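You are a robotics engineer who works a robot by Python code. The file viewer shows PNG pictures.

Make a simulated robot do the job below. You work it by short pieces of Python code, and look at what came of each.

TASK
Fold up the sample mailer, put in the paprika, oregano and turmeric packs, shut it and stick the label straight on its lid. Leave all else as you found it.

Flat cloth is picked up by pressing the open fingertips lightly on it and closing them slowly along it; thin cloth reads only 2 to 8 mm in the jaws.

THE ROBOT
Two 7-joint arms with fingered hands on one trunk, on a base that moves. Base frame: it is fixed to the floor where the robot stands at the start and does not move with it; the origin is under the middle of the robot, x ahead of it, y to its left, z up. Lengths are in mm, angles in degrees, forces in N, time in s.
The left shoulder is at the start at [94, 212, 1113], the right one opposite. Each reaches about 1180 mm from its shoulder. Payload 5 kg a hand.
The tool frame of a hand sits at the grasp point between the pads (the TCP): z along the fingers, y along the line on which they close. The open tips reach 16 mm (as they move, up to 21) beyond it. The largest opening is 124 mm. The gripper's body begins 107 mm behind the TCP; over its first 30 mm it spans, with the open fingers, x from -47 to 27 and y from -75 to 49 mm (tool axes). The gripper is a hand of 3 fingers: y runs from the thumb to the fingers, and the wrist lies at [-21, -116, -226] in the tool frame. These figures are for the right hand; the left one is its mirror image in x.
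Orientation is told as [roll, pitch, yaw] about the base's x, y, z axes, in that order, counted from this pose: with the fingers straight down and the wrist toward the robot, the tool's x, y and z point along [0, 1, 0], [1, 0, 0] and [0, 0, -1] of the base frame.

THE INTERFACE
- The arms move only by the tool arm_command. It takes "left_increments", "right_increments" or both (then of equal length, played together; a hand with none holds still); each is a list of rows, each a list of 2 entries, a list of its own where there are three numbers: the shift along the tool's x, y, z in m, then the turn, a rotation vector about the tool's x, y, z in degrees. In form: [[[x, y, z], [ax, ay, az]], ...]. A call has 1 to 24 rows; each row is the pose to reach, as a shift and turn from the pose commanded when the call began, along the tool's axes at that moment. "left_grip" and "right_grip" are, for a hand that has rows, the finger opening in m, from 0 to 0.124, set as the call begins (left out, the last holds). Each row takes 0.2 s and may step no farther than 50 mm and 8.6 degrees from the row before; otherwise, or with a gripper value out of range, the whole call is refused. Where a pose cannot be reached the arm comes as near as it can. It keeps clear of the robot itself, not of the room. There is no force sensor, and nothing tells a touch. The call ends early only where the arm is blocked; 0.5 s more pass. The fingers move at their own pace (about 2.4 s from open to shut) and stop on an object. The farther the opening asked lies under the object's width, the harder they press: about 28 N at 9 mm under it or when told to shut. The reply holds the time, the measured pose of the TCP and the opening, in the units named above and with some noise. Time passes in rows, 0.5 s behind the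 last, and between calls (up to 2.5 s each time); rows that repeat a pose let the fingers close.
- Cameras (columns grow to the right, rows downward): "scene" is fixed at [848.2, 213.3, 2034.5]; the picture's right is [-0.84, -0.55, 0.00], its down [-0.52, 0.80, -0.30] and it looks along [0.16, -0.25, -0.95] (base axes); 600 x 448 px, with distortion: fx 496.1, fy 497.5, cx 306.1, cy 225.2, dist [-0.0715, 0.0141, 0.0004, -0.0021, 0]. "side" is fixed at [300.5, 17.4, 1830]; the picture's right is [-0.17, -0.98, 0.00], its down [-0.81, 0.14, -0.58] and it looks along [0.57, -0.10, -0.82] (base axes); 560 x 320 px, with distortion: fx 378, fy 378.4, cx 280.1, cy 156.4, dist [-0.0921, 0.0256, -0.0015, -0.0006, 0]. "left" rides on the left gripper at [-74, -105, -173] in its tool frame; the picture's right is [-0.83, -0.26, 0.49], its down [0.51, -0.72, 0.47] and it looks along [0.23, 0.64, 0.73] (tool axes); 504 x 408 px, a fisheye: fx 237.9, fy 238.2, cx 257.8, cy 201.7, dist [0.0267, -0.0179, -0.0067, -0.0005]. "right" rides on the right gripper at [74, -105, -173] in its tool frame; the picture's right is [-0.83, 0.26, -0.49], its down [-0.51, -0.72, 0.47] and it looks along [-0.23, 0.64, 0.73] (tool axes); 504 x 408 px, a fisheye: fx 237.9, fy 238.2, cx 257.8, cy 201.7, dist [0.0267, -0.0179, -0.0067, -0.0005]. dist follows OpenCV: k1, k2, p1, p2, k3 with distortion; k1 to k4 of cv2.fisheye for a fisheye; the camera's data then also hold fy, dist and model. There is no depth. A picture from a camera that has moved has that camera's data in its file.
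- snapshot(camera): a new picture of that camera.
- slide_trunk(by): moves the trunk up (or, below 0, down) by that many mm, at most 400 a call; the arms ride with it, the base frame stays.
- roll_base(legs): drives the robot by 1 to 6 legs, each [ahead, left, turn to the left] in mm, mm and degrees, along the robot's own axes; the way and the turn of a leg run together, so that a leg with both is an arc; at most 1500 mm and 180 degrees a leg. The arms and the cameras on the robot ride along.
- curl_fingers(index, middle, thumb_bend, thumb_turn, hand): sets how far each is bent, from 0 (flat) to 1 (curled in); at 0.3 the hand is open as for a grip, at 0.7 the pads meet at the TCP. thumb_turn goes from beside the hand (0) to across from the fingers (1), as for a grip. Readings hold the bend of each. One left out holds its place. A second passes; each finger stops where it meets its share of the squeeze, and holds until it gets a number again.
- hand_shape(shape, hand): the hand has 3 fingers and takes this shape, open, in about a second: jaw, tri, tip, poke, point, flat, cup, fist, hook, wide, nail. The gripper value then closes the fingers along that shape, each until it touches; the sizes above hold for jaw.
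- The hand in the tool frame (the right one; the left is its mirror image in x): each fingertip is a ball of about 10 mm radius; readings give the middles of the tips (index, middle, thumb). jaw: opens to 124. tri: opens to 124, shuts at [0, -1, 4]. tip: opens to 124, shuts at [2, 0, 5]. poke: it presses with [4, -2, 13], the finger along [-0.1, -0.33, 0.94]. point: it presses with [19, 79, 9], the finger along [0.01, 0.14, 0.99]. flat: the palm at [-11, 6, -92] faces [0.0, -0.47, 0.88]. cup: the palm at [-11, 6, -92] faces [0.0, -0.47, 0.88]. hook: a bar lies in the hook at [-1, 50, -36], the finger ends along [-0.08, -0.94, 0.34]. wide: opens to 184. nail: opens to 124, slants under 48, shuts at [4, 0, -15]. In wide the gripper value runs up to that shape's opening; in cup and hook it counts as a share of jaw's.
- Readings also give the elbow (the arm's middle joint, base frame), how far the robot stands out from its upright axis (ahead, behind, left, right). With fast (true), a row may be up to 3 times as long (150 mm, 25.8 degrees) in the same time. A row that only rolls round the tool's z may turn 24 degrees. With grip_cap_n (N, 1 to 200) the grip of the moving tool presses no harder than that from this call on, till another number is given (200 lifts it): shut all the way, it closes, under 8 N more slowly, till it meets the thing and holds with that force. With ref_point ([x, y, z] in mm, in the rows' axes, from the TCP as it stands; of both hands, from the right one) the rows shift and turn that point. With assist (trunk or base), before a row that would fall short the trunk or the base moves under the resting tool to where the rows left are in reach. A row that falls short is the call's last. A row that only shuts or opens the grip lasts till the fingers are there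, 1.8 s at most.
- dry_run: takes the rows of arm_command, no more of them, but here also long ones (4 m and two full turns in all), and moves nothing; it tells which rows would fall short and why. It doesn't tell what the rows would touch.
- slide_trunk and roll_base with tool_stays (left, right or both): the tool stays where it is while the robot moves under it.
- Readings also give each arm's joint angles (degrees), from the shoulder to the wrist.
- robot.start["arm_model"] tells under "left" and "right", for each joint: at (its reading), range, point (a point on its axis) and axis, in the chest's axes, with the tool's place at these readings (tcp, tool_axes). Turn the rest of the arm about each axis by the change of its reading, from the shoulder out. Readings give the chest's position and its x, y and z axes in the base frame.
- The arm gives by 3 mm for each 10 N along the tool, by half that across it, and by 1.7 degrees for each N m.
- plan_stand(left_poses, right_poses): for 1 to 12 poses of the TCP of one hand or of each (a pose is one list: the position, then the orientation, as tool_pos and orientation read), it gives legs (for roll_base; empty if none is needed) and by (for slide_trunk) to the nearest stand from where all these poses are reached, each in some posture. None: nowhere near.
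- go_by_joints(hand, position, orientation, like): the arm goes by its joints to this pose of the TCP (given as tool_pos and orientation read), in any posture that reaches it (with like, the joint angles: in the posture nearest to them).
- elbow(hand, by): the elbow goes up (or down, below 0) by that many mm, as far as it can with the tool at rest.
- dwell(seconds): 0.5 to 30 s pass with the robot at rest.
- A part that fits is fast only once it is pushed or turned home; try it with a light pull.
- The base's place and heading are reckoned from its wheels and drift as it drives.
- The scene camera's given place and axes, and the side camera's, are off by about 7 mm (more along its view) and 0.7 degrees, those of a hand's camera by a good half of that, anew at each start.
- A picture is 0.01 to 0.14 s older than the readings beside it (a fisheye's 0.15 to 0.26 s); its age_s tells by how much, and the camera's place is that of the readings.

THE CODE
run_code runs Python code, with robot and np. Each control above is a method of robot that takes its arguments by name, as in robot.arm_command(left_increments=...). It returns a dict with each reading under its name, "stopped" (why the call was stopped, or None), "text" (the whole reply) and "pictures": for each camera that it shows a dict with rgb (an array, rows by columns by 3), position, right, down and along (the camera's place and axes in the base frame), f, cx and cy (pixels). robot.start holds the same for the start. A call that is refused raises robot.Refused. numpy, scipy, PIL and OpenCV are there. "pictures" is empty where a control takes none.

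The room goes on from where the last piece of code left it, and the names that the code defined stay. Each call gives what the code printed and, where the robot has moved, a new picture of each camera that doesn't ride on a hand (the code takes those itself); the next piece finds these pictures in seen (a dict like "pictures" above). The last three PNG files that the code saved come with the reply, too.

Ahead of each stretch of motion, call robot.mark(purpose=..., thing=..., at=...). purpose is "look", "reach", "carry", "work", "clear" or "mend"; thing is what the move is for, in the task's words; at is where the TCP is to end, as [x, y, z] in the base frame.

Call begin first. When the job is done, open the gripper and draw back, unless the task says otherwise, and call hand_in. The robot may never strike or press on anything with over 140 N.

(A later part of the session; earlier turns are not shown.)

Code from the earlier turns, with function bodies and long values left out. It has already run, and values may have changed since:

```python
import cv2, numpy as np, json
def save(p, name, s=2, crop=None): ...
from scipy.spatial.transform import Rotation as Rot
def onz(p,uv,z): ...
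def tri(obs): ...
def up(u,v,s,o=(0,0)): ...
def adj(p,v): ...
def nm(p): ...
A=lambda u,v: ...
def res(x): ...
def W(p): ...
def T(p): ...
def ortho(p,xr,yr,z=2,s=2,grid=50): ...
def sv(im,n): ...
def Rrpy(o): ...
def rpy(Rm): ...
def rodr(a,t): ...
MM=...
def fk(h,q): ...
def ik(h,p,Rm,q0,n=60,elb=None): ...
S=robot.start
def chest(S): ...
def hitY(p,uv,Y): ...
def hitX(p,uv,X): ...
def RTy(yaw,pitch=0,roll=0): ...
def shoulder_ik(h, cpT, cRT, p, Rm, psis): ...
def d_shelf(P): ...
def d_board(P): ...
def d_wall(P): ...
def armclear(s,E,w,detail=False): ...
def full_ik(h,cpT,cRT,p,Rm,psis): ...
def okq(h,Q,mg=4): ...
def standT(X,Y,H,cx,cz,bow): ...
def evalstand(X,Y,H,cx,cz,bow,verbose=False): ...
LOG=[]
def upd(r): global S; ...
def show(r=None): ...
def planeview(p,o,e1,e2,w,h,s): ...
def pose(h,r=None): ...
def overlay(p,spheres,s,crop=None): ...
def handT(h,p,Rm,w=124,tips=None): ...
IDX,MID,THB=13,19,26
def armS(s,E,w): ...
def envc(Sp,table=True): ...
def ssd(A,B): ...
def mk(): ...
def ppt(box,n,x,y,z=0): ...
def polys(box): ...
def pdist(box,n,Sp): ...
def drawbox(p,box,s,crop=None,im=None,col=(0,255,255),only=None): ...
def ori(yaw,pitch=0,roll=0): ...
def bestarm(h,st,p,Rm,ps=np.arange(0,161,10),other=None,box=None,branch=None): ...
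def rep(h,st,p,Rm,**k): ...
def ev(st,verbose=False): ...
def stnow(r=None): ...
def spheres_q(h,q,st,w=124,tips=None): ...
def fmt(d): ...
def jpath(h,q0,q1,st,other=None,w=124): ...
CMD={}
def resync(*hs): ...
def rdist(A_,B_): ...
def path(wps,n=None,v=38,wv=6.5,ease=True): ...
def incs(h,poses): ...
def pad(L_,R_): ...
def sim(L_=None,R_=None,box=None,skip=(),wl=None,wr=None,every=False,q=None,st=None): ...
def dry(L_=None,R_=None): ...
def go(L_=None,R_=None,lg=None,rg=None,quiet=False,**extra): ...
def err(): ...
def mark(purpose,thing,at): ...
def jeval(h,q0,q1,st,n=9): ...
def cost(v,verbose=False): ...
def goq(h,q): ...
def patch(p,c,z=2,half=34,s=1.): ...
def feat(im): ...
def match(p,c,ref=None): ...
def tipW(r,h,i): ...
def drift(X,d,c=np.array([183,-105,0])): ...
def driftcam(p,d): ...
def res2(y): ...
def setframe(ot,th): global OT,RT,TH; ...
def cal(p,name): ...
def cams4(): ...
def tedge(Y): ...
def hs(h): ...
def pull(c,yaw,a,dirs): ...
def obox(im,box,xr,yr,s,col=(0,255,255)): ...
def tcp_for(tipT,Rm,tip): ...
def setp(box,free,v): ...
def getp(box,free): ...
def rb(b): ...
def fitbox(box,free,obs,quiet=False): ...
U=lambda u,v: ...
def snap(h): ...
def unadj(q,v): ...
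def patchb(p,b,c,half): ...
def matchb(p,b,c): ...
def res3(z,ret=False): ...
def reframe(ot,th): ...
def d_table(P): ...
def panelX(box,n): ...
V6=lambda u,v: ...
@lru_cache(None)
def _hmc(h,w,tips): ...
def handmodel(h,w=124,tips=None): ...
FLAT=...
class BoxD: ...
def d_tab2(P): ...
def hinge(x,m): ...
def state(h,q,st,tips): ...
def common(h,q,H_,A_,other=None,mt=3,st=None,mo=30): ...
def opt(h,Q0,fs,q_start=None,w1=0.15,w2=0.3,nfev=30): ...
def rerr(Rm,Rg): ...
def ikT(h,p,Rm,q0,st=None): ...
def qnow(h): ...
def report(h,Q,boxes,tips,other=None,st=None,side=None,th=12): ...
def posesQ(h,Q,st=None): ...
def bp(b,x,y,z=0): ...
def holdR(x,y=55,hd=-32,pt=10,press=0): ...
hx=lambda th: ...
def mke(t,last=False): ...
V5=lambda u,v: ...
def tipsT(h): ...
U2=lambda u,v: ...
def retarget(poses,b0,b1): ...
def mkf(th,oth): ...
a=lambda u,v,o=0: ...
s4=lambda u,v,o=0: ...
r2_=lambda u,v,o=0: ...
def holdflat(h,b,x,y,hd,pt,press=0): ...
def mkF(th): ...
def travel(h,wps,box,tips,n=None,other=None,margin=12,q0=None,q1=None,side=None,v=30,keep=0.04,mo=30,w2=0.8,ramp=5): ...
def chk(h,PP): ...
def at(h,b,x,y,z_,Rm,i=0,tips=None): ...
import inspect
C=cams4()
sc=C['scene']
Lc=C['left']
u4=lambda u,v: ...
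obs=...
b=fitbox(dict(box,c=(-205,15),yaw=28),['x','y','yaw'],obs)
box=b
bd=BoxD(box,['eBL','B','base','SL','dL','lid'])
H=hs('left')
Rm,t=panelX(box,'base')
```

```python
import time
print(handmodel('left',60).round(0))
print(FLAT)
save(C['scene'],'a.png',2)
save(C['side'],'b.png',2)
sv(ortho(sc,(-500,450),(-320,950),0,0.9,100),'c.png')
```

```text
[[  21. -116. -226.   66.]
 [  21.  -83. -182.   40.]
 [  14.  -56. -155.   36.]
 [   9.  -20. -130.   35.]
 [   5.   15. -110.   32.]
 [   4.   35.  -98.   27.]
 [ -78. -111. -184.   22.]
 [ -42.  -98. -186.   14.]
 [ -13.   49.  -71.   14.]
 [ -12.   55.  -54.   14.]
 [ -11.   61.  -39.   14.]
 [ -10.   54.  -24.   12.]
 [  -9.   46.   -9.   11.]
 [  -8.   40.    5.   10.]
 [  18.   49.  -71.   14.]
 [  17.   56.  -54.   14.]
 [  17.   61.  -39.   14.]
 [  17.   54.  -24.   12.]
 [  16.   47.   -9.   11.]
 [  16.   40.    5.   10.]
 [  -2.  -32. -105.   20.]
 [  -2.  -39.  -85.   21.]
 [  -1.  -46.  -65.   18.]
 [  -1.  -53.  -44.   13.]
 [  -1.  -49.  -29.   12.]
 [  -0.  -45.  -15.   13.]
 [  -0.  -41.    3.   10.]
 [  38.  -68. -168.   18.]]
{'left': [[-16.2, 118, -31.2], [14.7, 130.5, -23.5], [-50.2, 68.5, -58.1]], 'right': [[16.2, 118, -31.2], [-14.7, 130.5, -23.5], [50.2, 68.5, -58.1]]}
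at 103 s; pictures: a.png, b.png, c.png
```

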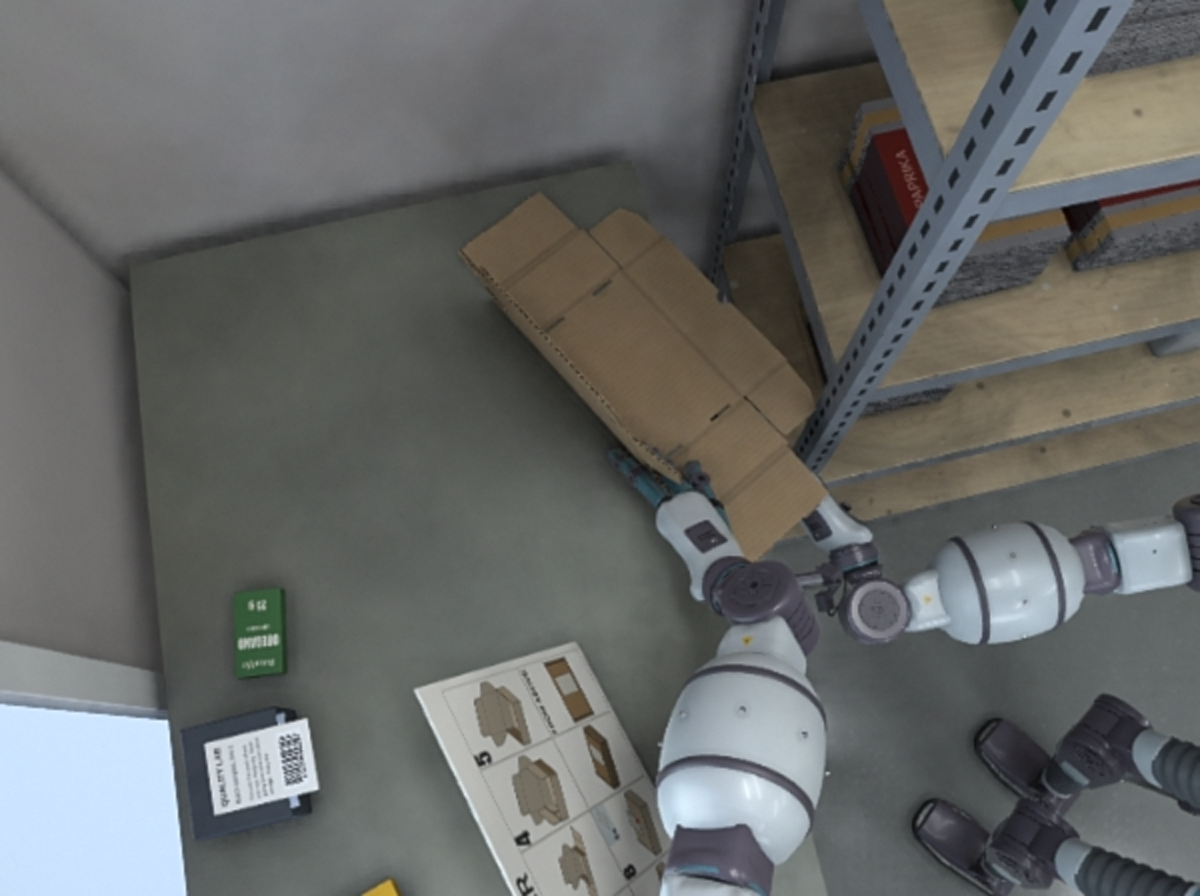

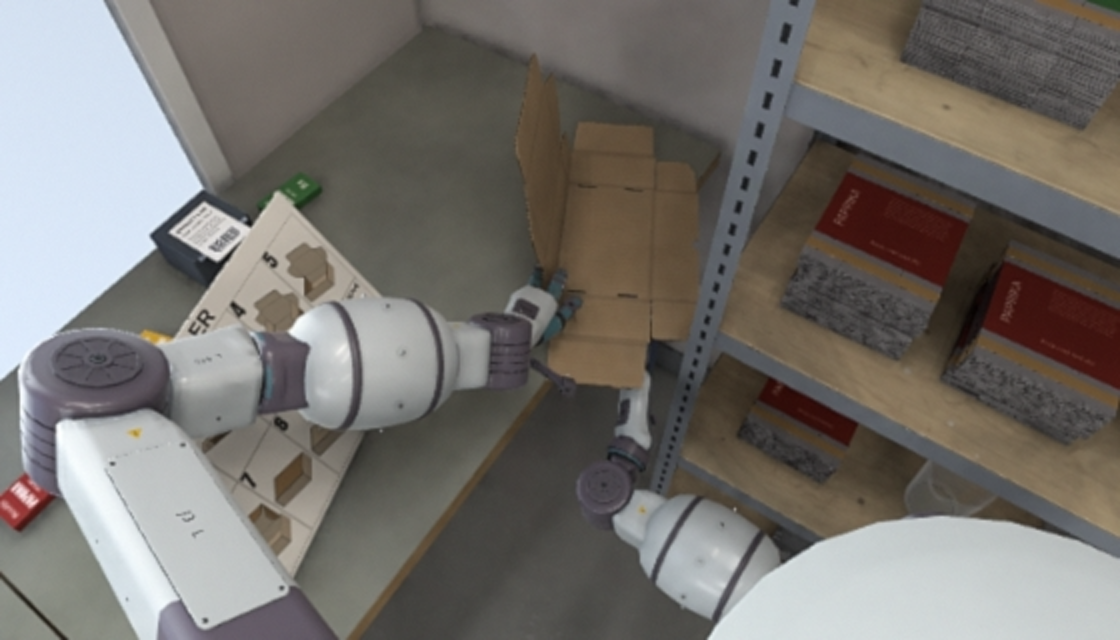

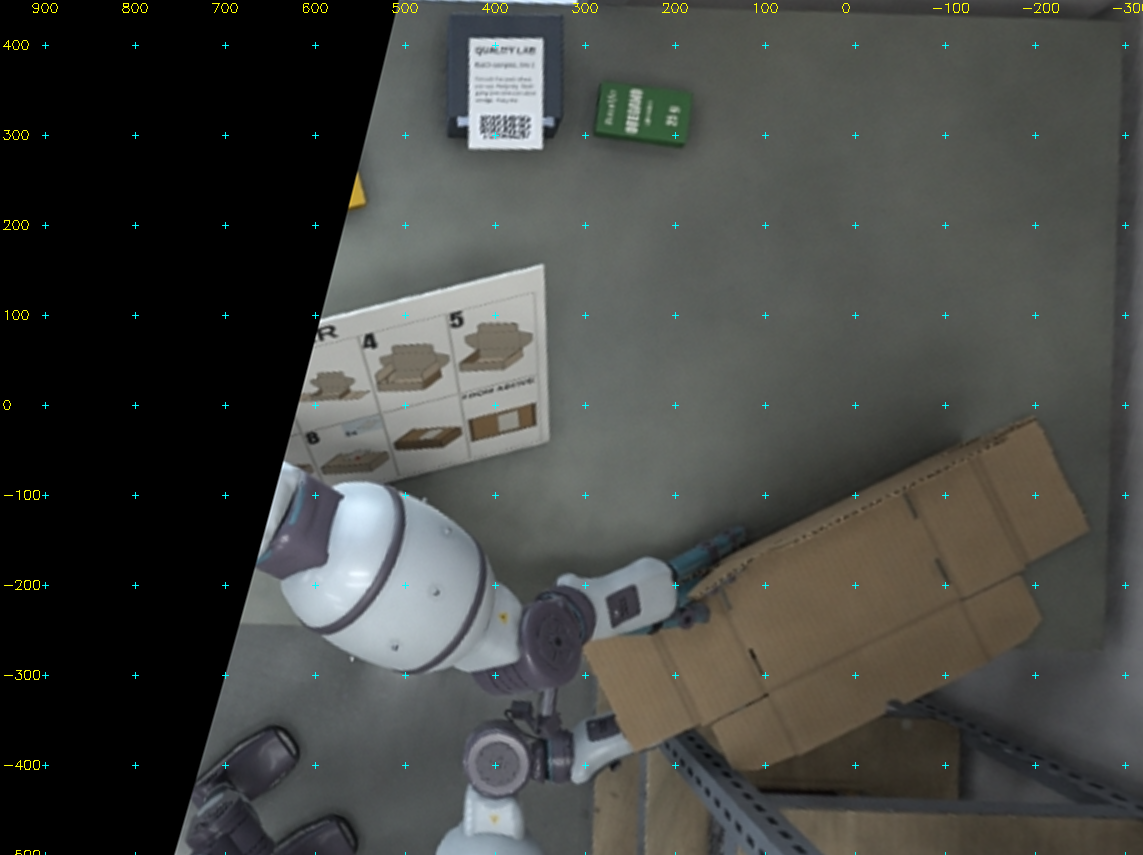

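```python
def Rzb(b): return Rot.from_euler('z',b['yaw'],degrees=True).as_matrix()
def bpose(b,x,y,z,Rb): return bp(b,x,y,z),Rzb(b)@Rb
def Ryz(y,z):
    z=np.array(z,float); z/=np.linalg.norm(z); y=np.array(y,float); y=y-z*(y@z); y/=np.linalg.norm(y); return np.c_[np.cross(y,z),y,z]
sn=lambda a:np.sin(np.radians(a)); cs=lambda a:np.cos(np.radians(a))
st=stnow()
def keys(b):
    K=[]
    Re=lambda p:Ryz([1,0,0],[0,-cs(p),-sn(p)])
    K+=[('left','earpinch',bpose(b,82,165,45,Re(40)),50),('left','ears0',bpose(b,0,165,45,Re(45)),150),('left','ears1',bpose(b,0,95,45,Re(45)),60)]
    for n,(y,z,p),w in(('fl0',(285,14,45),0),('fl1',(200,95,55),0),('fl2',(85,135,55),0),('fl3',(95,75,25),70),('fl4',(115,28,0),10)):
        K.append(('left',n,bpose(b,0,y,z,ori(-90,p)),w))
    for th in(0,45,90,122):
        K.append(('right',f'F{th}',bpose(b,-76-52*cs(th),0,1.5+52*sn(th),ori(0,90-th)),3))
    K+=[('right','ears0',bpose(b,0,-165,45,ori(0,10)),150),('right','ears1',bpose(b,0,-95,45,ori(0,10)),60)]
    for n,(y,z,p),w in(('fl0',(-220,30,0),124),('fl1',(-150,100,0),124),('fl2',(-100,110,0),60),('fl4',(-115,28,0),10)):
        K.append(('right',n,bpose(b,0,y,z,ori(-90,p,-15)),w))
    return K
def evalk(b):
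    print(b)
    for h,n,(p,Rm),w in keys(b):
        H_=handT(h,p,Rm,w); c=envc(H_,False); print(n,fmt({k:v for k,v in c.items() if v<70}),end=' '); rep(h,st,p,Rm,ps=np.arange(0,141,20))
evalk(dict(c=(-200,330),yaw=13))
evalk(dict(c=(-195,290),yaw=10))
```

```text
{'c': (-200, 330), 'yaw': 13}
earpinch board:30 left [-157.  509.   45.] 0:130t 20:108t 40:82t 60:56t 80:112t 140:114b [  3  -6  18 138  -5 -61  69]
ears0 board:70 left [-237.  491.   45.] UNREACH
ears1  left [-221.  423.   45.] 0:152t 20:102t 40:2t 60:40t 80:62b 120:104b [  7   1  -3 136 -25 -73  84]
fl0  left [-264.  608.   14.] 20:92t 40:90t 60:88t 80:85t 100:84t 120:85t 140:88t [ -9 -13  42 133  85 -63 -72]
fl1  left [-245.  525.   95.] 0:97t 20:95t 40:92t 60:88t 80:92t 100:105t 120:113t 140:119b [-49 103   4 136 -80 -69 139]
fl2  left [-219.  413.  135.] 0:89t 20:70t 40:54t 60:53t 80:105b 100:93b 140:98b [  3  64 -15 133 -57 -25 106]
fl3  left [-221.  423.   75.] 0:92t 20:64t 40:26t 60:50t 80:95b 100:90b 120:103b 140:141b [-36 127   8 135 -32 -51 135]
fl4  left [-226.  442.   28.] 0:74t 20:34t 40:-16t 60:60t 80:65b 100:72b 120:115b 140:165b [-35 134  13 130   7 -32 113]
F0 shelf:-4 right [-325.  301.    2.] 0:48s 20:39s 40:30s 60:8s 80:-22s 100:-67s 120:-90s [  26   -1  -10   77  133  -72 -115]
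F45 shelf:-4 right [-310.  305.   38.] 0:47s 20:36s 40:19s 60:-19s 80:-85s 100:-97s 120:-97s [ 27  -1 -10 106  70 -66 -61]
F90 shelf:45 right [-274.  313.   54.] 0:75s 20:54s 40:8s 60:-68s 80:-97s 100:-97s 120:-97s 140:-66s [  44  -10  -21  103   26 -100  -36]
F122  right [-247.  319.   46.] 40:36s 60:-26s 80:-63s 100:-70s 120:-47s 140:3s [  72   -1  -55   81   43 -106   -9]
ears0 shelf:54 right [-163.  169.   45.] 0:-34s 20:-59s 40:-82s 60:-92s 80:-97s 100:-97s 120:-97s 140:-93s [ 60 -11 -13  72  36 -82 -48]
ears1 shelf:40 right [-179.  237.   45.] 0:12s 20:-11s 40:-35s 60:-64s 80:-97s 100:-97s 120:-97s 140:-69s [ 53 -11 -17  84  34 -84 -43]
fl0  right [-151.  116.   30.] 0:50s 20:19s 40:-9s 60:-40s 80:-76s 100:-88s 120:-73s 140:-35s [ 57 -15 -20  75 -17 -77  49]
fl1  right [-166.  184.  100.] 0:99s 20:63s 40:15s 60:-50s 80:-90s 100:-97s 120:-75s 140:-23s [ 54 -17 -24  88 -19 -89  49]
fl2  right [-178.  233.  110.] 0:136s 20:97s 40:23s 60:-47s 80:-89s 100:-97s 120:-70s 140:-12s [ 51 -17 -28  94 -21 -94  50]
fl4  right [-174.  218.   28.] 0:129s 20:93s 40:37s 60:-33s 80:-77s 100:-89s 120:-68s 140:-17s [ 47 -15 -28  89 -20 -85  52]
{'c': (-195, 290), 'yaw': 10}
earpinch board:24 left [-143.  467.   45.] 0:108t 20:83t 40:54t 60:42t 80:102b 140:120b [ -50  129   14  134   -3  -82 -153]
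ears0 board:66 left [-224.  452.   45.] 0:159t 20:116t 40:29t 60:42t 80:95b 140:170b [ -53  142   19  139    9  -91 -149]
ears1  left [-211.  384.   45.] 0:134t 20:84t 40:-11t 60:40t 80:44b 120:110b [ 12   0  -3 133 -23 -72  82]
fl0  left [-244.  571.   14.] 0:65t 20:64t 40:62t 60:62t 80:64t 100:69t 120:76t 140:82t [-59  94  12 131 -85 -55 141]
fl1  left [-230.  487.   95.] 0:78t 20:71t 40:66t 60:63t 80:80t 100:101t 120:105b 140:88b [ 65  86 -98 132 -83 -51 139]
fl2  left [-210.  374.  135.] 0:66t 20:48t 40:32t 60:39t 80:75b 100:66b 140:98b [-47 126  13 129 -61 -73 147]
fl3  left [-211.  384.   75.] 0:71t 20:41t 40:-1t 60:52t 80:69b 100:71b 120:97b 140:141b [-37 130  11 130 -33 -46 138]
fl4  left [-215.  403.   28.] 0:62t 20:17t 40:-24t 60:50b 80:46b 100:58b 120:116b 140:165b [-37 136  16 125   9 -27 110]
F0 shelf:-26 right [-321.  268.    2.] 0:27s 20:19s 40:10s 60:-7s 80:-34s 100:-67s 120:-90s [  28   -1   -8   75  134  -71 -116]
F45 shelf:-26 right [-306.  270.   38.] 0:26s 20:15s 40:2s 60:-31s 80:-85s 100:-97s 120:-97s [ 29  -1  -8 104  69 -65 -61]
F90 shelf:19 right [-270.  277.   54.] 0:47s 20:31s 40:-6s 60:-72s 80:-97s 100:-97s 120:-97s 140:-73s [ 46  -9 -19  99  26 -98 -36]
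F122  right [-243.  282.   46.] 40:23s 60:-30s 80:-65s 100:-73s 120:-52s 140:-6s [  73   -1  -53   77   43 -104  -11]
ears0 shelf:48 right [-166.  128.   45.] 0:-62s 20:-85s 40:-92s 60:-93s 80:-97s 100:-97s 120:-97s 140:-95s [ 63 -10 -11  68  36 -80 -49]
ears1 shelf:36 right [-179.  196.   45.] 0:-16s 20:-38s 40:-59s 60:-83s 80:-97s 100:-97s 120:-97s 140:-87s [ 55 -10 -15  80  34 -82 -43]
fl0  right [-157.   73.   30.] 0:22s 20:-8s 40:-34s 60:-58s 80:-78s 100:-89s 120:-77s 140:-57s [ 59 -15 -17  70 -17 -76  50]
fl1  right [-169.  142.  100.] 0:70s 20:36s 40:2s 60:-54s 80:-92s 100:-97s 120:-80s 140:-32s [ 57 -16 -21  84 -19 -88  50]
fl2  right [-178.  192.  110.] 0:108s 20:72s 40:15s 60:-52s 80:-92s 100:-97s 120:-76s 140:-21s [ 53 -17 -25  90 -21 -92  51]
fl4  right [-175.  177.   28.] 0:100s 20:66s 40:28s 60:-37s 80:-79s 100:-92s 120:-74s 140:-26s [ 50 -15 -25  85 -20 -83  53]
at 103 s; pictures: none, as the robot has not moved
```

```python
BASE0=np.array([-730,778,0.])
def stand(dx,dy,dh,dz=0):
    Rz=Rot.from_euler('z',dh,degrees=True).as_matrix(); return (BASE0+[dx,dy,dz]+Rz@(st[0]-BASE0),Rz@st[1])
Rax=lambda ax,a:Rot.from_euler(ax,a,degrees=True).as_matrix()
def keys(b,a=-15):
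    K=[]
    Re=lambda p,yw=0:Rax('z',yw)@Ryz([1,0,0],[0,-cs(p),-sn(p)])
    K+=[('left','ears0',bpose(b,0,165,45,Re(55)),150),('left','ears1',bpose(b,0,95,45,Re(55)),60)]
    for n,(y,z,p),w in(('fl0',(280,14,35),0),('fl1',(200,95,45),0),('fl2',(85,135,45),0),('fl3',(95,75,25),70),('fl4',(115,28,0),10)):
        K.append(('left',n,bpose(b,0,y,z,ori(-90,p)),w))
    for th in(0,45,90,118):
        K.append(('right',f'F{th}',bpose(b,-76-52*cs(th),-25,1.5+52*sn(th),Rax('y',th)@ori(a,90)),3))
    Rf=Rax('x',-20)@ori(0,-5)
    K+=[('right','ears0',bpose(b,0,-165,45,Rf),150),('right','ears1',bpose(b,0,-95,45,Rf),60)]
    for n,(y,z,p),w in(('fl0',(-220,30,0),124),('fl2',(-100,110,0),60),('fl4',(-115,28,0),10)):
        K.append(('right',n,bpose(b,0,y,z,ori(-90,p,-15)),w))
    return K
PS=np.arange(0,161,10)
def score(h,stt,p,Rm,w):
    o=full_ik(h,*stt,p,Rm,PS)
    if o is None: return -99,'unreach',None
    s,E,wr,Q=o; rg=MM[h]['rng']; best=(-99,'lim',None)
    ch=envc(handT(h,p,Rm,w),False)
    for i in range(len(PS)):
        for j in range(4):
            q=Q[i,j]
            if q[1]>85: continue
            mg=min((q-rg[:,0]).min(),(rg[:,1]-q).min())
            if mg<2: continue
            c=envc(armS(s,E[i],wr)); c={k:min(v,ch.get(k,999)) for k,v in c.items()}; c['lim']=mg*4; c['q4']=(q[3]-20)*3
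            k=min(c,key=c.get)
            if c[k]>best[0]: best=(c[k],k,q)
    return best
def evals(b,stt,a=-15,verb=False):
    r=[(h[0]+n,)+score(h,stt,p,Rm,w) for h,n,(p,Rm),w in keys(b,a)]
    if verb:
        for x in r: print(x[0],round(x[1]),x[2],None if x[3] is None else x[3].round().astype(int))
    r.sort(key=lambda x:x[1]); return r
print(Rax('x',-20)@ori(0,-5)@np.array([-21,-116,-226]))
t0=time.time()
for c,yaw in(((-200,300),10),((-200,340),13)):
  for dx,dy,dh,dz in((0,0,0,0),(0,0,0,70),(-60,100,0,0),(0,150,-10,0),(0,150,-10,70),(-50,180,0,0),(50,200,-15,0),(0,150,-25,0),(0,220,-10,0),(-100,100,-10,0)):
    r=evals(dict(c=c,yaw=yaw),stand(dx,dy,dh,dz)); print(c,yaw,(dx,dy,dh,dz),[(x[0],round(x[1]),x[2]) for x in r[:5]])
print(time.time()-t0)
```

```text
[-95.86138712  60.72671691 228.24517588]
(-200, 300) 10 (0, 0, 0, 0) [('lears0', 14, 'lim'), ('rF45', 17, 'shelf'), ('rF0', 18, 'shelf'), ('rears0', 21, 'shelf'), ('rfl0', 28, 'shelf')]
(-200, 300) 10 (0, 0, 0, 70) [('rF45', 17, 'shelf'), ('rF0', 18, 'shelf'), ('rears0', 24, 'shelf'), ('rfl0', 30, 'shelf'), ('lears0', 40, 'lim')]
(-200, 300) 10 (-60, 100, 0, 0) [('rF45', 17, 'shelf'), ('rF0', 18, 'shelf'), ('rears0', 31, 'lim'), ('rfl0', 32, 'shelf'), ('rF90', 54, 'shelf')]
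(-200, 300) 10 (0, 150, -10, 0) [('rfl0', 15, 'q4'), ('rF45', 17, 'shelf'), ('rF0', 18, 'shelf'), ('rears0', 33, 'lim'), ('lfl0', 47, 'lim')]
(-200, 300) 10 (0, 150, -10, 70) [('rfl0', -99, 'unreach'), ('rears0', 14, 'q4'), ('rF45', 17, 'shelf'), ('rF0', 18, 'shelf'), ('rF90', 54, 'shelf')]
(-200, 300) 10 (-50, 180, 0, 0) [('rfl0', -99, 'unreach'), ('rears0', 16, 'q4'), ('rF45', 17, 'shelf'), ('rF0', 18, 'shelf'), ('rF90', 54, 'shelf')]
(-200, 300) 10 (50, 200, -15, 0) [('rears0', -99, 'unreach'), ('rfl0', -99, 'unreach'), ('rF45', 17, 'shelf'), ('rF0', 18, 'shelf'), ('lfl0', 38, 'lim')]
(-200, 300) 10 (0, 150, -25, 0) [('rF118', -99, 'lim'), ('rears0', -99, 'unreach'), ('rears1', -99, 'lim'), ('rfl0', -99, 'unreach'), ('rfl4', -99, 'lim')]
(-200, 300) 10 (0, 220, -10, 0) [('rears0', -99, 'unreach'), ('rfl0', -99, 'unreach'), ('rF45', 17, 'shelf'), ('rF0', 18, 'shelf'), ('rF90', 54, 'shelf')]
(-200, 300) 10 (-100, 100, -10, 0) [('rears0', -99, 'unreach'), ('rfl0', -99, 'unreach'), ('rF45', 17, 'shelf'), ('rF0', 18, 'shelf'), ('rF118', 20, 'lim')]
(-200, 340) 13 (0, 0, 0, 0) [('lears0', -99, 'lim'), ('lfl1', 16, 'lim'), ('lfl0', 25, 'lim'), ('lears1', 28, 'lim'), ('lfl2', 29, 'lim')]
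(-200, 340) 13 (0, 0, 0, 70) [('lears0', 27, 'lim'), ('rears0', 38, 'shelf'), ('rF45', 39, 'shelf'), ('rF0', 39, 'shelf'), ('rfl0', 45, 'shelf')]
(-200, 340) 13 (-60, 100, 0, 0) [('rF45', 39, 'shelf'), ('rF0', 39, 'shelf'), ('rears0', 44, 'shelf'), ('rfl0', 51, 'lim'), ('lears0', 52, 'lim')]
(-200, 340) 13 (0, 150, -10, 0) [('lfl0', 32, 'lim'), ('lfl1', 32, 'lim'), ('rF45', 39, 'shelf'), ('rF0', 39, 'shelf'), ('lears0', 43, 'lim')]
(-200, 340) 13 (0, 150, -10, 70) [('rfl0', 16, 'q4'), ('rF45', 39, 'shelf'), ('rF0', 39, 'shelf'), ('rears0', 50, 'shelf'), ('lfl1', 61, 'lim')]
(-200, 340) 13 (-50, 180, 0, 0) [('rfl0', 22, 'q4'), ('rF45', 39, 'shelf'), ('rF0', 39, 'shelf'), ('rears0', 52, 'q4'), ('lfl0', 64, 'lim')]
(-200, 340) 13 (50, 200, -15, 0) [('rfl0', 21, 'q4'), ('lfl0', 23, 'lim'), ('lfl1', 25, 'lim'), ('rF45', 39, 'shelf'), ('rF0', 39, 'shelf')]
(-200, 340) 13 (0, 150, -25, 0) [('rF118', -99, 'lim'), ('rears0', -99, 'unreach'), ('rfl0', -99, 'unreach'), ('rfl4', 13, 'lim'), ('rears1', 13, 'lim')]
(-200, 340) 13 (0, 220, -10, 0) [('rears0', -99, 'unreach'), ('rfl0', -99, 'unreach'), ('rF45', 39, 'shelf'), ('rF0', 39, 'shelf'), ('lfl0', 46, 'lim')]
(-200, 340) 13 (-100, 100, -10, 0) [('rears0', -99, 'unreach'), ('rfl0', -99, 'unreach'), ('rF118', 26, 'lim'), ('rfl4', 37, 'lim'), ('rF45', 39, 'shelf')]
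1.6715166568756104
at 103 s; pictures: none, as the robot has not moved
```

```python
last=None
for r in LOG:
    k=(tuple(np.round(np.array(r['chest position'])/5)),)
    if k!=last: print(r['clock'],r['chest position'],np.round(np.degrees(np.arcsin(-r['chest axes'][0][2])),1),r['trunk travel left (down, up)'],r['robot x, y, heading'])
    last=k
# wide-shape readings
for r in LOG:
    for h in('left','right'):
        if r[h+'_shape'] in('wide','jaw'): 
            k=(h,r[h+'_shape'],round(r[h+'_grip_width']/4))
            if k!=last: pass
seenk=set()
for r in LOG:
    for h in('left','right'):
        k=(h,r[h+'_shape'],round(r[h+'_grip_width']/6))
        if k not in seenk: seenk.add(k); print(r['clock'],h,r[h+'_shape'],r[h+'_grip_width'],np.round(r[h+'_fingertips']).astype(int).tolist())
```

```text
3.0 [35.7, -0.4, 1308.9] 20.9 [-492.0, 71.0] [-0.9, 1.3, 0.2]
18.6 [218.7, -112.9, 1311.7] 20.7 [-492.0, 71.0] [183.5, -105.3, -8.7]
43.4 [219.3, -114.6, 1312.6] 20.6 [-492.0, 71.0] [183.6, -105.3, -8.7]
46.3 [219.7, -113.3, 1311.4] 20.7 [-492.0, 71.0] [183.6, -105.3, -8.7]
55.9 [219.8, -113.0, 1312.7] 20.6 [-492.0, 71.0] [183.6, -105.3, -8.7]
60.6 [220.0, -113.1, 1312.5] 20.6 [-492.0, 71.0] [183.6, -105.3, -8.7]
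3.0 left jaw 123.3 [[-9, 70, 3], [15, 71, 5], [0, -72, 1]]
3.0 right jaw 123.6 [[9, 71, 4], [-16, 72, 5], [0, -72, 2]]
6.1 right jaw 69.7 [[8, 64, 6], [-15, 26, 4], [1, -40, 5]]
13.0 right jaw 3.5 [[8, 26, 4], [-15, 5, 6], [0, -7, 2]]
16.3 right jaw 0.0 [[4, 9, 4], [-16, 3, 3], [-2, -4, 2]]
24.2 left jaw 55.3 [[-8, 37, 4], [14, 38, 5], [0, -37, 3]]
28.1 left jaw 57.8 [[-8, 39, 4], [15, 38, 4], [0, -40, 4]]
30.3 left jaw 121.2 [[-9, 71, 4], [15, 71, 5], [0, -73, 2]]
31.2 left wide 175.8 [[-8, 101, -18], [16, 99, -16], [0, -102, -19]]
32.9 left wide 184.1 [[-9, 101, -19], [16, 102, -19], [0, -104, -20]]
41.3 left nail 124.1 [[0, 72, 3], [12, -3, -54], [-2, -74, 2]]
43.4 left nail 43.5 [[-3, 32, -14], [14, -4, -57], [-3, -32, -16]]
51.0 left nail 45.1 [[-3, 32, -15], [14, -4, -57], [-2, -34, -16]]
55.9 right jaw 31.4 [[8, 27, 6], [-16, 26, 5], [0, -28, 5]]
61.5 left flat 119.1 [[-16, 116, -27], [16, 124, -16], [-60, 65, -57]]
71.6 left flat 0.0 [[-17, 118, -30], [15, 130, -24], [-51, 69, -58]]
75.4 right flat 119.2 [[16, 115, -27], [-15, 126, -19], [59, 65, -57]]
86.9 right flat 0.0 [[16, 118, -30], [-15, 131, -23], [51, 69, -57]]
at 103 s; pictures: none, as the robot has not moved
```

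```python
st2=stand(0,0,0,68)
bT=dict(c=(-198,330),yaw=13,B=83,lid=-4.6)
def Fpose(b,th,a,y,r=50): return bpose(b,-76-r*cs(th),y,1.5+r*sn(th),Rax('y',th)@ori(a,90))
def follow(h,PP,q,stt):
    Q=[]
    for p,Rm in PP:
        q,e=ik(h,stt[1].T@(p-stt[0]),stt[1].T@Rm,q); Q.append(q)
        if e>1: print('  ik err',round(e))
    return np.array(Q)
def clear(h,q,stt,w=3):
    A_,H_=spheres_q(h,q,stt,w); c=envc(np.r_[A_,H_],False); rg=MM[h]['rng']; return round(c['shelf']),round(min((q-rg[:,0]).min(),(rg[:,1]-q).min()))
for a,y in((-15,-25),(-22,-38),(-30,-55)):
    p,Rm=Fpose(bT,0,a,y)
    o=full_ik('right',*st2,p,Rm,[10,25,40,55])
    for i,ps in enumerate([10,25,40,55]):
        q=o[3][i]; q=[x for x in q if x[5]<0 and x[1]<90][0]
        Q=follow('right',[Fpose(bT,t,a,y) for t in range(0,126,5)],q,st2)
        print(a,y,ps,[clear('right',Q[k],st2) for k in(0,9,18,22,25)],Q[0].round(),Q[18].round(),Q[-1].round())
```

```text
ik err 9
  ik err 29
  ik err 48
  ik err 66
  ik err 83
  ik err 98
  ik err 113
  ik err 127
-15 -25 10 [(30, 9), (-11, 30), (-80, 2), (-39, 2), (42, 3)] [  27.    4.  -21.   69.  155.  -64. -141.] [ 125.    8. -145.  100.  162.   14.  -63.] [ 125.  -15. -144.   78.  109.  -39.    4.]
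  ik err 9
  ik err 29
  ik err 48
  ik err 66
  ik err 83
  ik err 98
  ik err 113
  ik err 127
-15 -25 25 [(30, 2), (-8, 17), (-80, 2), (-39, 2), (42, 3)] [  28.    8.  -27.   69.  162.  -62. -145.] [ 125.    8. -145.  100.  162.   14.  -63.] [ 125.  -15. -144.   78.  109.  -39.    4.]
  ik err 8
-15 -25 40 [(30, 2), (-2, 3), (-97, 3), (-90, 2), (-14, 2)] [  40.   21.  -57.   69. -162.  -62. -166.] [  84.   25.  -88.  102. -137.   52. -169.] [ 117.   -6. -130.   80.  -90.   52. -170.]
  ik err 8
-15 -25 55 [(30, 2), (-2, 4), (-96, 2), (-90, 2), (-14, 2)] [  43.   22.  -63.   69. -155.  -64. -170.] [  83.   25.  -87.  102. -137.   52. -170.] [ 117.   -6. -130.   80.  -90.   52. -170.]
  ik err 20
  ik err 40
  ik err 60
  ik err 79
  ik err 97
  ik err 114
  ik err 130
  ik err 145
-22 -38 10 [(45, 3), (16, 16), (-87, 2), (-50, 2), (42, 4)] [  26.    4.  -22.   70.  161.  -60. -149.] [ 124.    9. -145.  101.  162.   22.  -70.] [ 125.  -15. -143.   80.   98.  -40.    9.]
  ik err 20
  ik err 40
  ik err 60
  ik err 79
  ik err 97
  ik err 114
  ik err 130
  ik err 145
-22 -38 25 [(45, 2), (16, 15), (-87, 2), (-50, 2), (42, 4)] [  26.    5.  -23.   70.  162.  -60. -150.] [ 124.    9. -145.  101.  162.   22.  -70.] [ 125.  -15. -143.   80.   98.  -40.    9.]
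  ik err 4
  ik err 11
  ik err 15
  ik err 19
  ik err 21
  ik err 23
  ik err 23
  ik err 22
  ik err 20
  ik err 17
  ik err 13
  ik err 8
  ik err 2
-22 -38 40 [(42, 2), (10, 2), (-89, 2), (-89, 2), (-5, 2)] [  37.   19.  -51.   70. -162.  -60. -170.] [  81.   25.  -86.  103. -146.   55. -170.] [ 119.   -8. -132.   80.  -94.   51. -170.]
  ik err 4
  ik err 11
  ik err 15
  ik err 19
  ik err 21
  ik err 23
  ik err 23
  ik err 22
  ik err 20
  ik err 17
  ik err 13
  ik err 8
  ik err 2
-22 -38 55 [(42, 2), (10, 2), (-89, 2), (-89, 2), (-5, 2)] [  37.   19.  -51.   70. -162.  -60. -170.] [  81.   25.  -86.  103. -146.   55. -170.] [ 119.   -8. -132.   80.  -94.   51. -170.]
  ik err 8
  ik err 28
  ik err 48
  ik err 68
  ik err 88
  ik err 108
  ik err 127
  ik err 145
  ik err 161
  ik err 177
-30 -55 10 [(60, 2), (48, 14), (-93, 2), (-67, 2), (51, 2)] [  24.    1.  -19.   71.  162.  -57. -155.] [ 122.   10. -145.  103.  162.   31.  -78.] [ 126.  -16. -145.   82.   88.  -40.   15.]
  ik err 30
  ik err 37
  ik err 44
  ik err 49
  ik err 52
  ik err 55
  ik err 56
  ik err 55
  ik err 54
  ik err 51
  ik err 47
  ik err 42
  ik err 36
  ik err 29
  ik err 21
  ik err 12
  ik err 3
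-30 -55 25 [(40, 2), (-2, 2), (-82, 2), (-88, 2), (-30, 2)] [  35.   16.  -47.   68. -162.  -59. -170.] [  79.   24.  -85.  104. -155.   56. -170.] [ 113.   -3. -124.   82. -111.   59. -170.]
-30 -55 40 [(60, 2), (58, 35), (59, 2), (46, 2), (55, 2)] [  44.   22.  -68.   71. -137.  -64.  170.] [  52.   14.  -52.  104. -162.   67.  159.] [  67.   -0.  -63.   82. -162.   95.  154.]
-30 -55 55 [(60, 2), (58, 35), (59, 2), (46, 2), (55, 2)] [  44.   22.  -68.   71. -137.  -64.  170.] [  52.   14.  -52.  104. -162.   67.  159.] [  67.   -0.  -63.   82. -162.   95.  154.]
at 103 s; pictures: none, as the robot has not moved
```

```python
def follow(h,PP,q,stt):
    Q=[];E=[]
    for p,Rm in PP:
        q,e=ik(h,stt[1].T@(p-stt[0]),stt[1].T@Rm,q); Q.append(q); E.append(e)
    return np.array(Q),max(E)
for a,y in((-8,-15),(-15,-25),(-22,-38),(-30,-55)):
    p,Rm=Fpose(bT,0,a,y)
    o=full_ik('right',*st2,p,Rm,[0,10,25,40])
    for i,ps in enumerate([0,10,25,40]):
        q=o[3][i]; q=[x for x in q if x[5]>0 and x[1]<90][0]
        Q,e=follow('right',[Fpose(bT,t,a,y) for t in range(0,126,5)],q,st2)
        print(a,y,ps,round(e),[clear('right',Q[k],st2) for k in(0,9,18,22,25)],Q[0].round(),Q[9].round(),Q[18].round(),Q[-1].round())
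```

```text
-8 -15 0 0 [(12, 22), (12, 43), (12, 5), (8, 2), (25, 3)] [ 27.  -1. -11.  67. -41.  72.  51.] [ 39.  28. -44. 101. -89.  23. 115.] [  59.   17.  -55.  100. -138.   70.  167.] [  74.    0.  -66.   76. -138.   97.  169.]
-8 -15 10 0 [(12, 27), (-6, 43), (-60, 2), (-11, 5), (16, 8)] [ 28.   4. -19.  67. -31.  69.  46.] [ 52.  36. -65. 101. -64.   7. 101.] [ 128.    4. -145.  100.   14.  -13.   95.] [ 122.  -11. -139.   76.  112.  -44.    1.]
-8 -15 25 0 [(12, 34), (-25, 43), (-70, 4), (-11, 5), (16, 8)] [ 32.  11. -33.  67. -15.  65.  38.] [ 57.  38. -71. 101. -31.   4.  71.] [ 126.    6. -143.  100.   23.  -14.   83.] [ 122.  -11. -139.   76.  112.  -44.    1.]
-8 -15 40 0 [(12, 40), (-33, 43), (-97, 14), (-11, 5), (16, 8)] [ 37.  17. -47.  67.   1.  64.  28.] [ 59.  38. -74. 101.  -6.   4.  48.] [ 120.   13. -133.  100.   44.  -19.   54.] [ 122.  -11. -139.   76.  112.  -44.    1.]
-15 -25 0 0 [(30, 22), (-28, 42), (-63, 3), (7, 2), (31, 6)] [ 25.  -1. -12.  69. -36.  67.  45.] [ 58.  38. -74. 102. -74.  -5. 111.] [ 127.    4. -144.  102.   17.  -21.   87.] [ 124.  -13. -141.   78.  106.  -42.    5.]
-15 -25 10 0 [(30, 27), (-11, 42), (-83, 8), (7, 2), (31, 6)] [ 27.   4. -21.  69. -25.  64.  39.] [ 54.  37. -69. 102. -46.  -2.  80.] [ 123.    8. -139.  102.   25.  -23.   73.] [ 124.  -13. -141.   78.  106.  -42.    5.]
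-15 -25 25 0 [(30, 35), (-7, 42), (-97, 23), (-39, 12), (3, 13)] [ 30.  12. -34.  69.  -9.  61.  30.] [ 53.  37. -67. 102. -19.  -1.  52.] [ 113.   17. -124.  102.   39.  -31.   46.] [ 120.   -9. -134.   78.   97.  -48.    7.]
-15 -25 40 0 [(30, 41), (-4, 42), (-97, 42), (-92, 35), (-48, 25)] [ 36.  18. -48.  69.   8.  61.  20.] [ 52.  36. -67. 102.   4.  -1.  29.] [  96.   24. -103.  102.   44.  -43.   22.] [ 103.    2. -109.   78.   73.  -69.    5.]
-22 -38 0 0 [(45, 22), (-2, 41), (-97, 19), (-11, 6), (33, 6)] [ 24.  -1. -14.  70. -30.  62.  37.] [ 52.  36. -68. 103. -51.  -8.  79.] [ 115.   15. -128.  103.   28.  -34.   55.] [ 124.  -13. -141.   80.   96.  -42.   10.]
-22 -38 10 0 [(45, 27), (16, 41), (-97, 30), (-72, 22), (-24, 19)] [ 26.   4. -22.  70. -19.  60.  31.] [ 49.  35. -63. 103. -32.  -6.  58.] [ 107.   20. -117.  103.   33.  -40.   40.] [ 115.   -4. -126.   80.   80.  -56.    9.]
-22 -38 25 0 [(45, 35), (26, 41), (-97, 41), (-90, 36), (-50, 26)] [ 30.  12. -35.  70.  -2.  58.  21.] [ 46.  34. -60. 103.  -9.  -5.  32.] [ 91.  25. -97. 103.  35. -49.  20.] [  99.    3. -104.   80.   62.  -74.    3.]
-22 -38 40 0 [(45, 41), (32, 41), (-64, 41), (-55, 36), (-26, 27)] [ 35.  18. -49.  70.  16.  59.  10.] [ 45.  33. -57. 103.  14.  -5.   9.] [ 74.  24. -77. 103.  33. -59.   3.] [ 85.   4. -85.  80.  46. -86.  -7.]
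-30 -55 0 0 [(60, 22), (45, 41), (-97, 40), (-90, 35), (-50, 25)] [ 23.  -1. -16.  71. -22.  58.  27.] [ 43.  32. -57. 103. -36.  -9.  51.] [  94.   24. -103.  104.   25.  -50.   26.] [ 102.    2. -110.   82.   58.  -70.    4.]
-30 -55 10 0 [(60, 27), (53, 41), (-96, 40), (-81, 37), (-47, 27)] [ 25.   4. -24.  71. -11.  56.  20.] [ 41.  30. -53. 103. -20.  -7.  33.] [ 84.  25. -91. 104.  25. -54.  15.] [ 94.   4. -98.  82.  49. -78.  -2.]
-30 -55 25 0 [(60, 35), (58, 41), (-41, 40), (-37, 36), (-14, 27)] [ 30.  12. -37.  71.   7.  56.  10.] [ 38.  28. -50. 103.   2.  -7.   9.] [ 69.  23. -72. 104.  23. -61.  -1.] [ 80.   4. -81.  82.  35. -88. -13.]
-30 -55 40 0 [(60, 41), (58, 41), (45, 39), (37, 30), (48, 20)] [ 36.  18. -51.  71.  25.  58.  -1.] [ 36.  26. -46. 103.  24.  -8. -16.] [ 54.  16. -54. 104.  19. -67. -19.] [ 68.   1. -64.  82.  20. -95. -25.]
at 103 s; pictures: none, as the robot has not moved
```

```python
st=stnow(); Rb=Rzb(box)
Re=lambda p,yw=0:Rax('z',yw)@Ryz([1,0,0],[0,-cs(p),-sn(p)])
pL,RL=CMD['left']; pLm,RLm=pose('left'); print('left cmd-meas',(pL-pLm).round(1),rdist(RL,RLm))
w0=(pL,RL); w1=(pLm+Rb@[0,14,10],RLm); w2=(pLm+Rb@[3,75,42],RLm); w3=(pLm+Rb@[5,135,72],RLm)
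preL=bpose(box,82,250,105,Re(42))
PL1=path([w0,w1,w2,w3],n=8,ease=False)
tipsL=S['left_fingertips']; tipsR=S['right_fingertips']
q=qnow('left')
QL1,e=follow('left',PL1,q,st)
QL2,PL2,c=travel('left',[w3,preL],box,tipsL,n=13,margin=18,q0=QL1[-1],ramp=8)
report('left',np.r_[QL1,QL2],box,tipsL,th=25)
print(chk('left',PL1+PL2))
```

```text
left cmd-meas [-2.   3.4 -5.9] 1.8141707031752883
0 idx [ 68 105  16] wr [121 357 187] [ 106   48 -118  110   21  -49   76] table:6 | base:4#13 B:-1#13 eBL:-9#5 SL:10#13 TL:23#25 dL:22#5
1 idx [ 69 120  27] wr [121 371 198] [ 107   50 -119  112   21  -51   76] table:17 | base:15#13 B:-1#13 eBL:-3#8 SL:15#13 dL:18#10
2 idx [ 70 137  36] wr [122 389 206] [ 107   51 -119  116   21  -52   76] table:26 | B:8#19 eBL:-1#13 SL:24#13 dL:23#10
3 idx [ 71 156  44] wr [123 408 214] [ 108   53 -119  119   20  -53   76] table:34 | B:17#19 eBL:-1#13
4 idx [ 72 174  52] wr [124 425 223] [ 108   55 -119  122   20  -55   76] table:42 | eBL:-0#13
5 idx [ 72 191  61] wr [125 442 231] [ 109   57 -119  124   20  -56   76]  | eBL:0#13
6 idx [ 73 208  70] wr [125 460 240] [ 109   58 -120  127   19  -57   76]  | eBL:10#19
7 idx [ 73 226  78] wr [126 477 249] [ 110   60 -120  130   19  -59   76]  | eBL:22#19
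8 idx [ 83 223  91] wr [123 488 243] [ 110   60 -122  131   14  -61   85]  | 
9 idx [ 96 214 100] wr [114 486 244] [ 109   59 -120  131   13  -65   93]  | 
10 idx [110 208 109] wr [106 485 245] [ 108   58 -119  131   13  -68  100]  | 
11 idx [125 203 118] wr [ 97 482 245] [ 106   57 -117  131   12  -72  108]  | 
12 idx [141 199 127] wr [ 88 478 246] [ 105   56 -115  131   12  -76  116]  | 
13 idx [157 197 134] wr [ 79 473 247] [ 103   55 -113  130   13  -80  123]  | 
14 idx [171 195 139] wr [ 69 465 247] [ 102   54 -110  129   13  -83  131]  | 
15 idx [182 194 144] wr [ 56 456 248] [ 100   52 -108  128   13  -87  137] board:44 | 
16 idx [187 193 148] wr [ 41 446 248] [  98   50 -105  127   14  -91  143] board:39 | 
17 idx [185 194 152] wr [ 21 436 250] [  96   47 -102  125   14  -95  149] board:36 | 
18 idx [179 199 156] wr [ -2 429 252] [  93   45  -98  124   13 -100  155] board:34 | 
19 idx [181 218 152] wr [-23 428 250] [  89   42  -93  123   12 -106  162] board:33 | 
20 idx [202 262 138] wr [-34 432 241] [  83   41  -89  123   11 -114  171] board:25 | 
(25, np.float64(13.4))
at 103 s; pictures: none, as the robot has not moved
```

```python
aF,yF=-30,-55
pF0,RF0=Fpose(bT,0,aF,yF); preR=(pF0-RF0[:,2]*135+[0,15,0],RF0)
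o=full_ik('right',*st,*preR,[30,40,50]); qg=[x for x in o[3][1] if x[5]>0 and x[1]<90][0]; print(preR[0].round(),qg.round())
q0=qnow('right'); N=21
t=np.arange(1,N+1)/N; t=t-0.3*np.sin(2*np.pi*t)/(2*np.pi)
Q0=q0+np.outer(t,qg-q0)
bd=BoxD(box); othL=[np.r_[state('left',q,st,tipsL)[2],state('left',q,st,tipsL)[3][8:]] for q in np.r_[QL1,QL2]]
fs=[]
for i in range(N):
    def f(q,i=i):
        p,Rm,H_,A_=state('right',q,st,tipsR); m=min(30,2+7*(i+1))
        r=[hinge(bd.d(np.r_[H_,A_[8:]]).min(0),m),common('right',q,H_,A_,othL[i],mt=min(25,m),mo=50),0.05*(q-Q0[i])]
        if i==N-1: r.append(2*(q-qg))
        return np.concatenate(r)
    fs.append(f)
QR,c=opt('right',Q0,fs,q_start=q0,w1=0.3,w2=1.2); PR=posesQ('right',QR); PR[-1]=preR
print(c,chk('right',PR))
Qf,e=follow('right',PR,q0,st); print(e)
report('right',Qf,box,tipsR,other=othL,th=35)
```

```text
[-437.  303.    2.] [ 18.  28. -40.  97.  20.  50.   0.]
70.39959032725731 (51, np.float64(9.1))
0.16117128423143195
0 idx [-66 123 -76] wr [-37 430 -79] [ 38  12 -58  83 -70 -81  36] oth:111 | 
1 idx [ -50  125 -107] wr [-46 433 -82] [ 38  13 -58  83 -65 -76  35] oth:133 | 
2 idx [ -32  131 -134] wr [-55 435 -85] [ 38  14 -58  84 -61 -70  34] oth:151 | 
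3 idx [ -12  140 -156] wr [-64 436 -86] [ 38  15 -58  85 -56 -65  33] oth:165 | 
4 idx [   8  151 -172] wr [-73 436 -87] [ 38  16 -59  85 -51 -60  32] oth:176 | 
5 idx [  26  162 -182] wr [-85 434 -87] [ 38  17 -59  86 -47 -54  32] oth:187 | 
6 idx [  40  174 -187] wr [-99 431 -87] [ 39  19 -60  87 -42 -48  33] oth:197 | 
7 idx [  49  185 -188] wr [-117  426  -89] [ 39  21 -60  87 -39 -42  34] oth:203 | 
8 idx [  50  194 -183] wr [-139  420  -92] [ 39  23 -60  87 -37 -35  37] oth:221 | 
9 idx [  46  204 -176] wr [-164  416  -96] [ 38  25 -59  88 -37 -28  40] oth:237 | 
10 idx [  38  216 -166] wr [-190  414 -102] [ 36  26 -57  88 -40 -20  45] oth:250 | 
11 idx [  30  233 -151] wr [-214  417 -109] [ 33  26 -51  88 -45 -11  49] oth:252 | 
12 idx [  25  256 -129] wr [-232  426 -114] [ 27  24 -43  89 -51  -1  51] oth:248 | 
13 idx [ 27 286 -96] wr [-241  439 -116] [ 21  20 -34  91 -53  10  50] oth:224 | 
14 idx [ 30 319 -53] wr [-241  454 -113] [ 17  16 -28  93 -51  20  46] table:44 oth:187 | IL:30#19
15 idx [ 28 348  -1] wr [-237  466 -106] [ 14  13 -24  95 -47  28  43] oth:144 | IL:30#19
16 idx [ 14 368  46] wr [-237  474  -99] [ 12  11 -21  97 -43  35  42] oth:114 | 
17 idx [ -7 380  81] wr [-240  480  -97] [ 10   8 -18  98 -39  41  40] oth:91 | 
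18 idx [-35 387 103] wr [-247  485  -99] [  8   7 -15  98 -36  45  39] oth:81 | 
19 idx [-67 389 115] wr [-258  490 -106] [  7   5 -13  98 -32  49  39] oth:71 | 
20 idx [-102  388  121] wr [-272  495 -115] [  6   4 -10  97 -29  53  38] oth:69 |
at 103 s; pictures: none, as the robot has not moved
```

```python
def keys(b,a=-30):
    K=[]
    K+=[('left','pre',bpose(b,0,205,130,Re(55)),184),('left','ears0',bpose(b,0,165,45,Re(50)),150),('left','ears1',bpose(b,0,95,45,Re(50)),60)]
    for n,(x,y,z,p),w in(('fl0',(-35,300,-30,35),60),('fl1',(0,225,60,40),60),('fl2',(0,110,110,45),60),('fl3',(0,95,75,25),70),('fl4',(0,115,28,0),10)):
        K.append(('left',n,bpose(b,x,y,z,ori(-90,p)),w))
    for th in(0,45,90,118): K.append(('right',f'F{th}',Fpose(b,th,a,-55),3))
    Rf=Rax('x',-20)@ori(0,-5)
    K+=[('right','ears0',bpose(b,0,-165,45,Rf),150),('right','ears1',bpose(b,0,-95,45,Rf),60)]
    for n,(y,z,p),w in(('fl0',(-220,30,10),124),('fl2',(-100,110,0),60),('fl4',(-115,28,0),10)):
        K.append(('right',n,bpose(b,0,y,z,ori(-90,p,-15)),w))
    K.append(('right','pin',(np.array([-347,223,1.]),ori(-25,90)),3))
    return K
PS=np.arange(0,61,10)
res=[]
for c,yaw in(((-200,350),14),((-205,380),15)):
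  for dx in(-150,-100,-50,0):
   for dy in(50,100,150,200):
    for dh in(-10,0,10):
     for dz in(0,68):
      r=evals(dict(c=c,yaw=yaw),stand(dx,dy,dh,dz)); res.append((r[0][1]+0.2*r[1][1]+0.1*r[2][1]+0.1*r[3][1],c,yaw,(dx,dy,dh,dz),[(x[0],round(x[1]),x[2]) for x in r[:5]]))
res.sort(key=lambda x:-x[0])
for x in res[:14]: print(x[1:])
print()
for x in [x for x in res if x[3][3]==0][:6]: print(x[1:])
```

```text
((-205, 380), 15, (-50, 200, 10, 68), [('rF45', 39, 'shelf'), ('rF0', 39, 'shelf'), ('rpin', 56, 'shelf'), ('lpre', 68, 'lim'), ('lears0', 70, 'board')])
((-205, 380), 15, (-100, 200, 10, 0), [('rF45', 39, 'shelf'), ('rF0', 39, 'shelf'), ('rpin', 56, 'shelf'), ('lpre', 66, 'lim'), ('lears0', 70, 'board')])
((-205, 380), 15, (-100, 150, 10, 68), [('rF45', 39, 'shelf'), ('rF0', 39, 'shelf'), ('rpin', 56, 'shelf'), ('lpre', 60, 'lim'), ('lears0', 70, 'board')])
((-205, 380), 15, (0, 200, 10, 68), [('rF45', 39, 'shelf'), ('rF0', 39, 'shelf'), ('rpin', 56, 'shelf'), ('lpre', 58, 'lim'), ('lears0', 70, 'board')])
((-205, 380), 15, (-150, 100, 10, 68), [('rF45', 39, 'shelf'), ('rF0', 39, 'shelf'), ('rpin', 56, 'shelf'), ('rfl0', 56, 'q4'), ('lpre', 57, 'lim')])
((-205, 380), 15, (-50, 200, 10, 0), [('rF45', 39, 'shelf'), ('rF0', 39, 'shelf'), ('lpre', 53, 'lim'), ('rpin', 56, 'shelf'), ('lfl0', 68, 'lim')])
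((-205, 380), 15, (-150, 150, 10, 0), [('rF45', 39, 'shelf'), ('rF0', 39, 'shelf'), ('rfl0', 53, 'q4'), ('rears0', 54, 'q4'), ('rpin', 56, 'shelf')])
((-205, 380), 15, (-50, 150, 10, 68), [('rF45', 39, 'shelf'), ('rF0', 39, 'shelf'), ('lpre', 46, 'lim'), ('rpin', 56, 'shelf'), ('lears0', 70, 'board')])
((-205, 380), 15, (-100, 150, 10, 0), [('rF45', 39, 'shelf'), ('rF0', 39, 'shelf'), ('lpre', 44, 'lim'), ('rpin', 56, 'shelf'), ('lears0', 70, 'board')])
((-205, 380), 15, (-150, 100, 10, 0), [('rF45', 39, 'shelf'), ('rF0', 39, 'shelf'), ('lpre', 41, 'lim'), ('rpin', 56, 'shelf'), ('rears0', 68, 'lim')])
((-205, 380), 15, (-150, 50, 10, 68), [('rF45', 39, 'shelf'), ('rF0', 39, 'shelf'), ('lpre', 41, 'lim'), ('rpin', 56, 'shelf'), ('rears0', 60, 'shelf')])
((-205, 380), 15, (0, 200, 0, 68), [('rF45', 39, 'shelf'), ('rF0', 39, 'shelf'), ('lpre', 41, 'lim'), ('rpin', 56, 'shelf'), ('lfl1', 68, 'lim')])
((-205, 380), 15, (0, 200, 10, 0), [('rF45', 39, 'shelf'), ('rF0', 39, 'shelf'), ('lpre', 42, 'lim'), ('lfl1', 54, 'lim'), ('lfl0', 54, 'lim')])
((-205, 380), 15, (-100, 100, 10, 68), [('rF45', 39, 'shelf'), ('rF0', 39, 'shelf'), ('lpre', 40, 'lim'), ('rpin', 56, 'shelf'), ('lears0', 70, 'board')])

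((-205, 380), 15, (-100, 200, 10, 0), [('rF45', 39, 'shelf'), ('rF0', 39, 'shelf'), ('rpin', 56, 'shelf'), ('lpre', 66, 'lim'), ('lears0', 70, 'board')])
((-205, 380), 15, (-50, 200, 10, 0), [('rF45', 39, 'shelf'), ('rF0', 39, 'shelf'), ('lpre', 53, 'lim'), ('rpin', 56, 'shelf'), ('lfl0', 68, 'lim')])
((-205, 380), 15, (-150, 150, 10, 0), [('rF45', 39, 'shelf'), ('rF0', 39, 'shelf'), ('rfl0', 53, 'q4'), ('rears0', 54, 'q4'), ('rpin', 56, 'shelf')])
((-205, 380), 15, (-100, 150, 10, 0), [('rF45', 39, 'shelf'), ('rF0', 39, 'shelf'), ('lpre', 44, 'lim'), ('rpin', 56, 'shelf'), ('lears0', 70, 'board')])
((-205, 380), 15, (-150, 100, 10, 0), [('rF45', 39, 'shelf'), ('rF0', 39, 'shelf'), ('lpre', 41, 'lim'), ('rpin', 56, 'shelf'), ('rears0', 68, 'lim')])
((-205, 380), 15, (0, 200, 10, 0), [('rF45', 39, 'shelf'), ('rF0', 39, 'shelf'), ('lpre', 42, 'lim'), ('lfl1', 54, 'lim'), ('lfl0', 54, 'lim')])
at 103 s; pictures: none, as the robot has not moved
```

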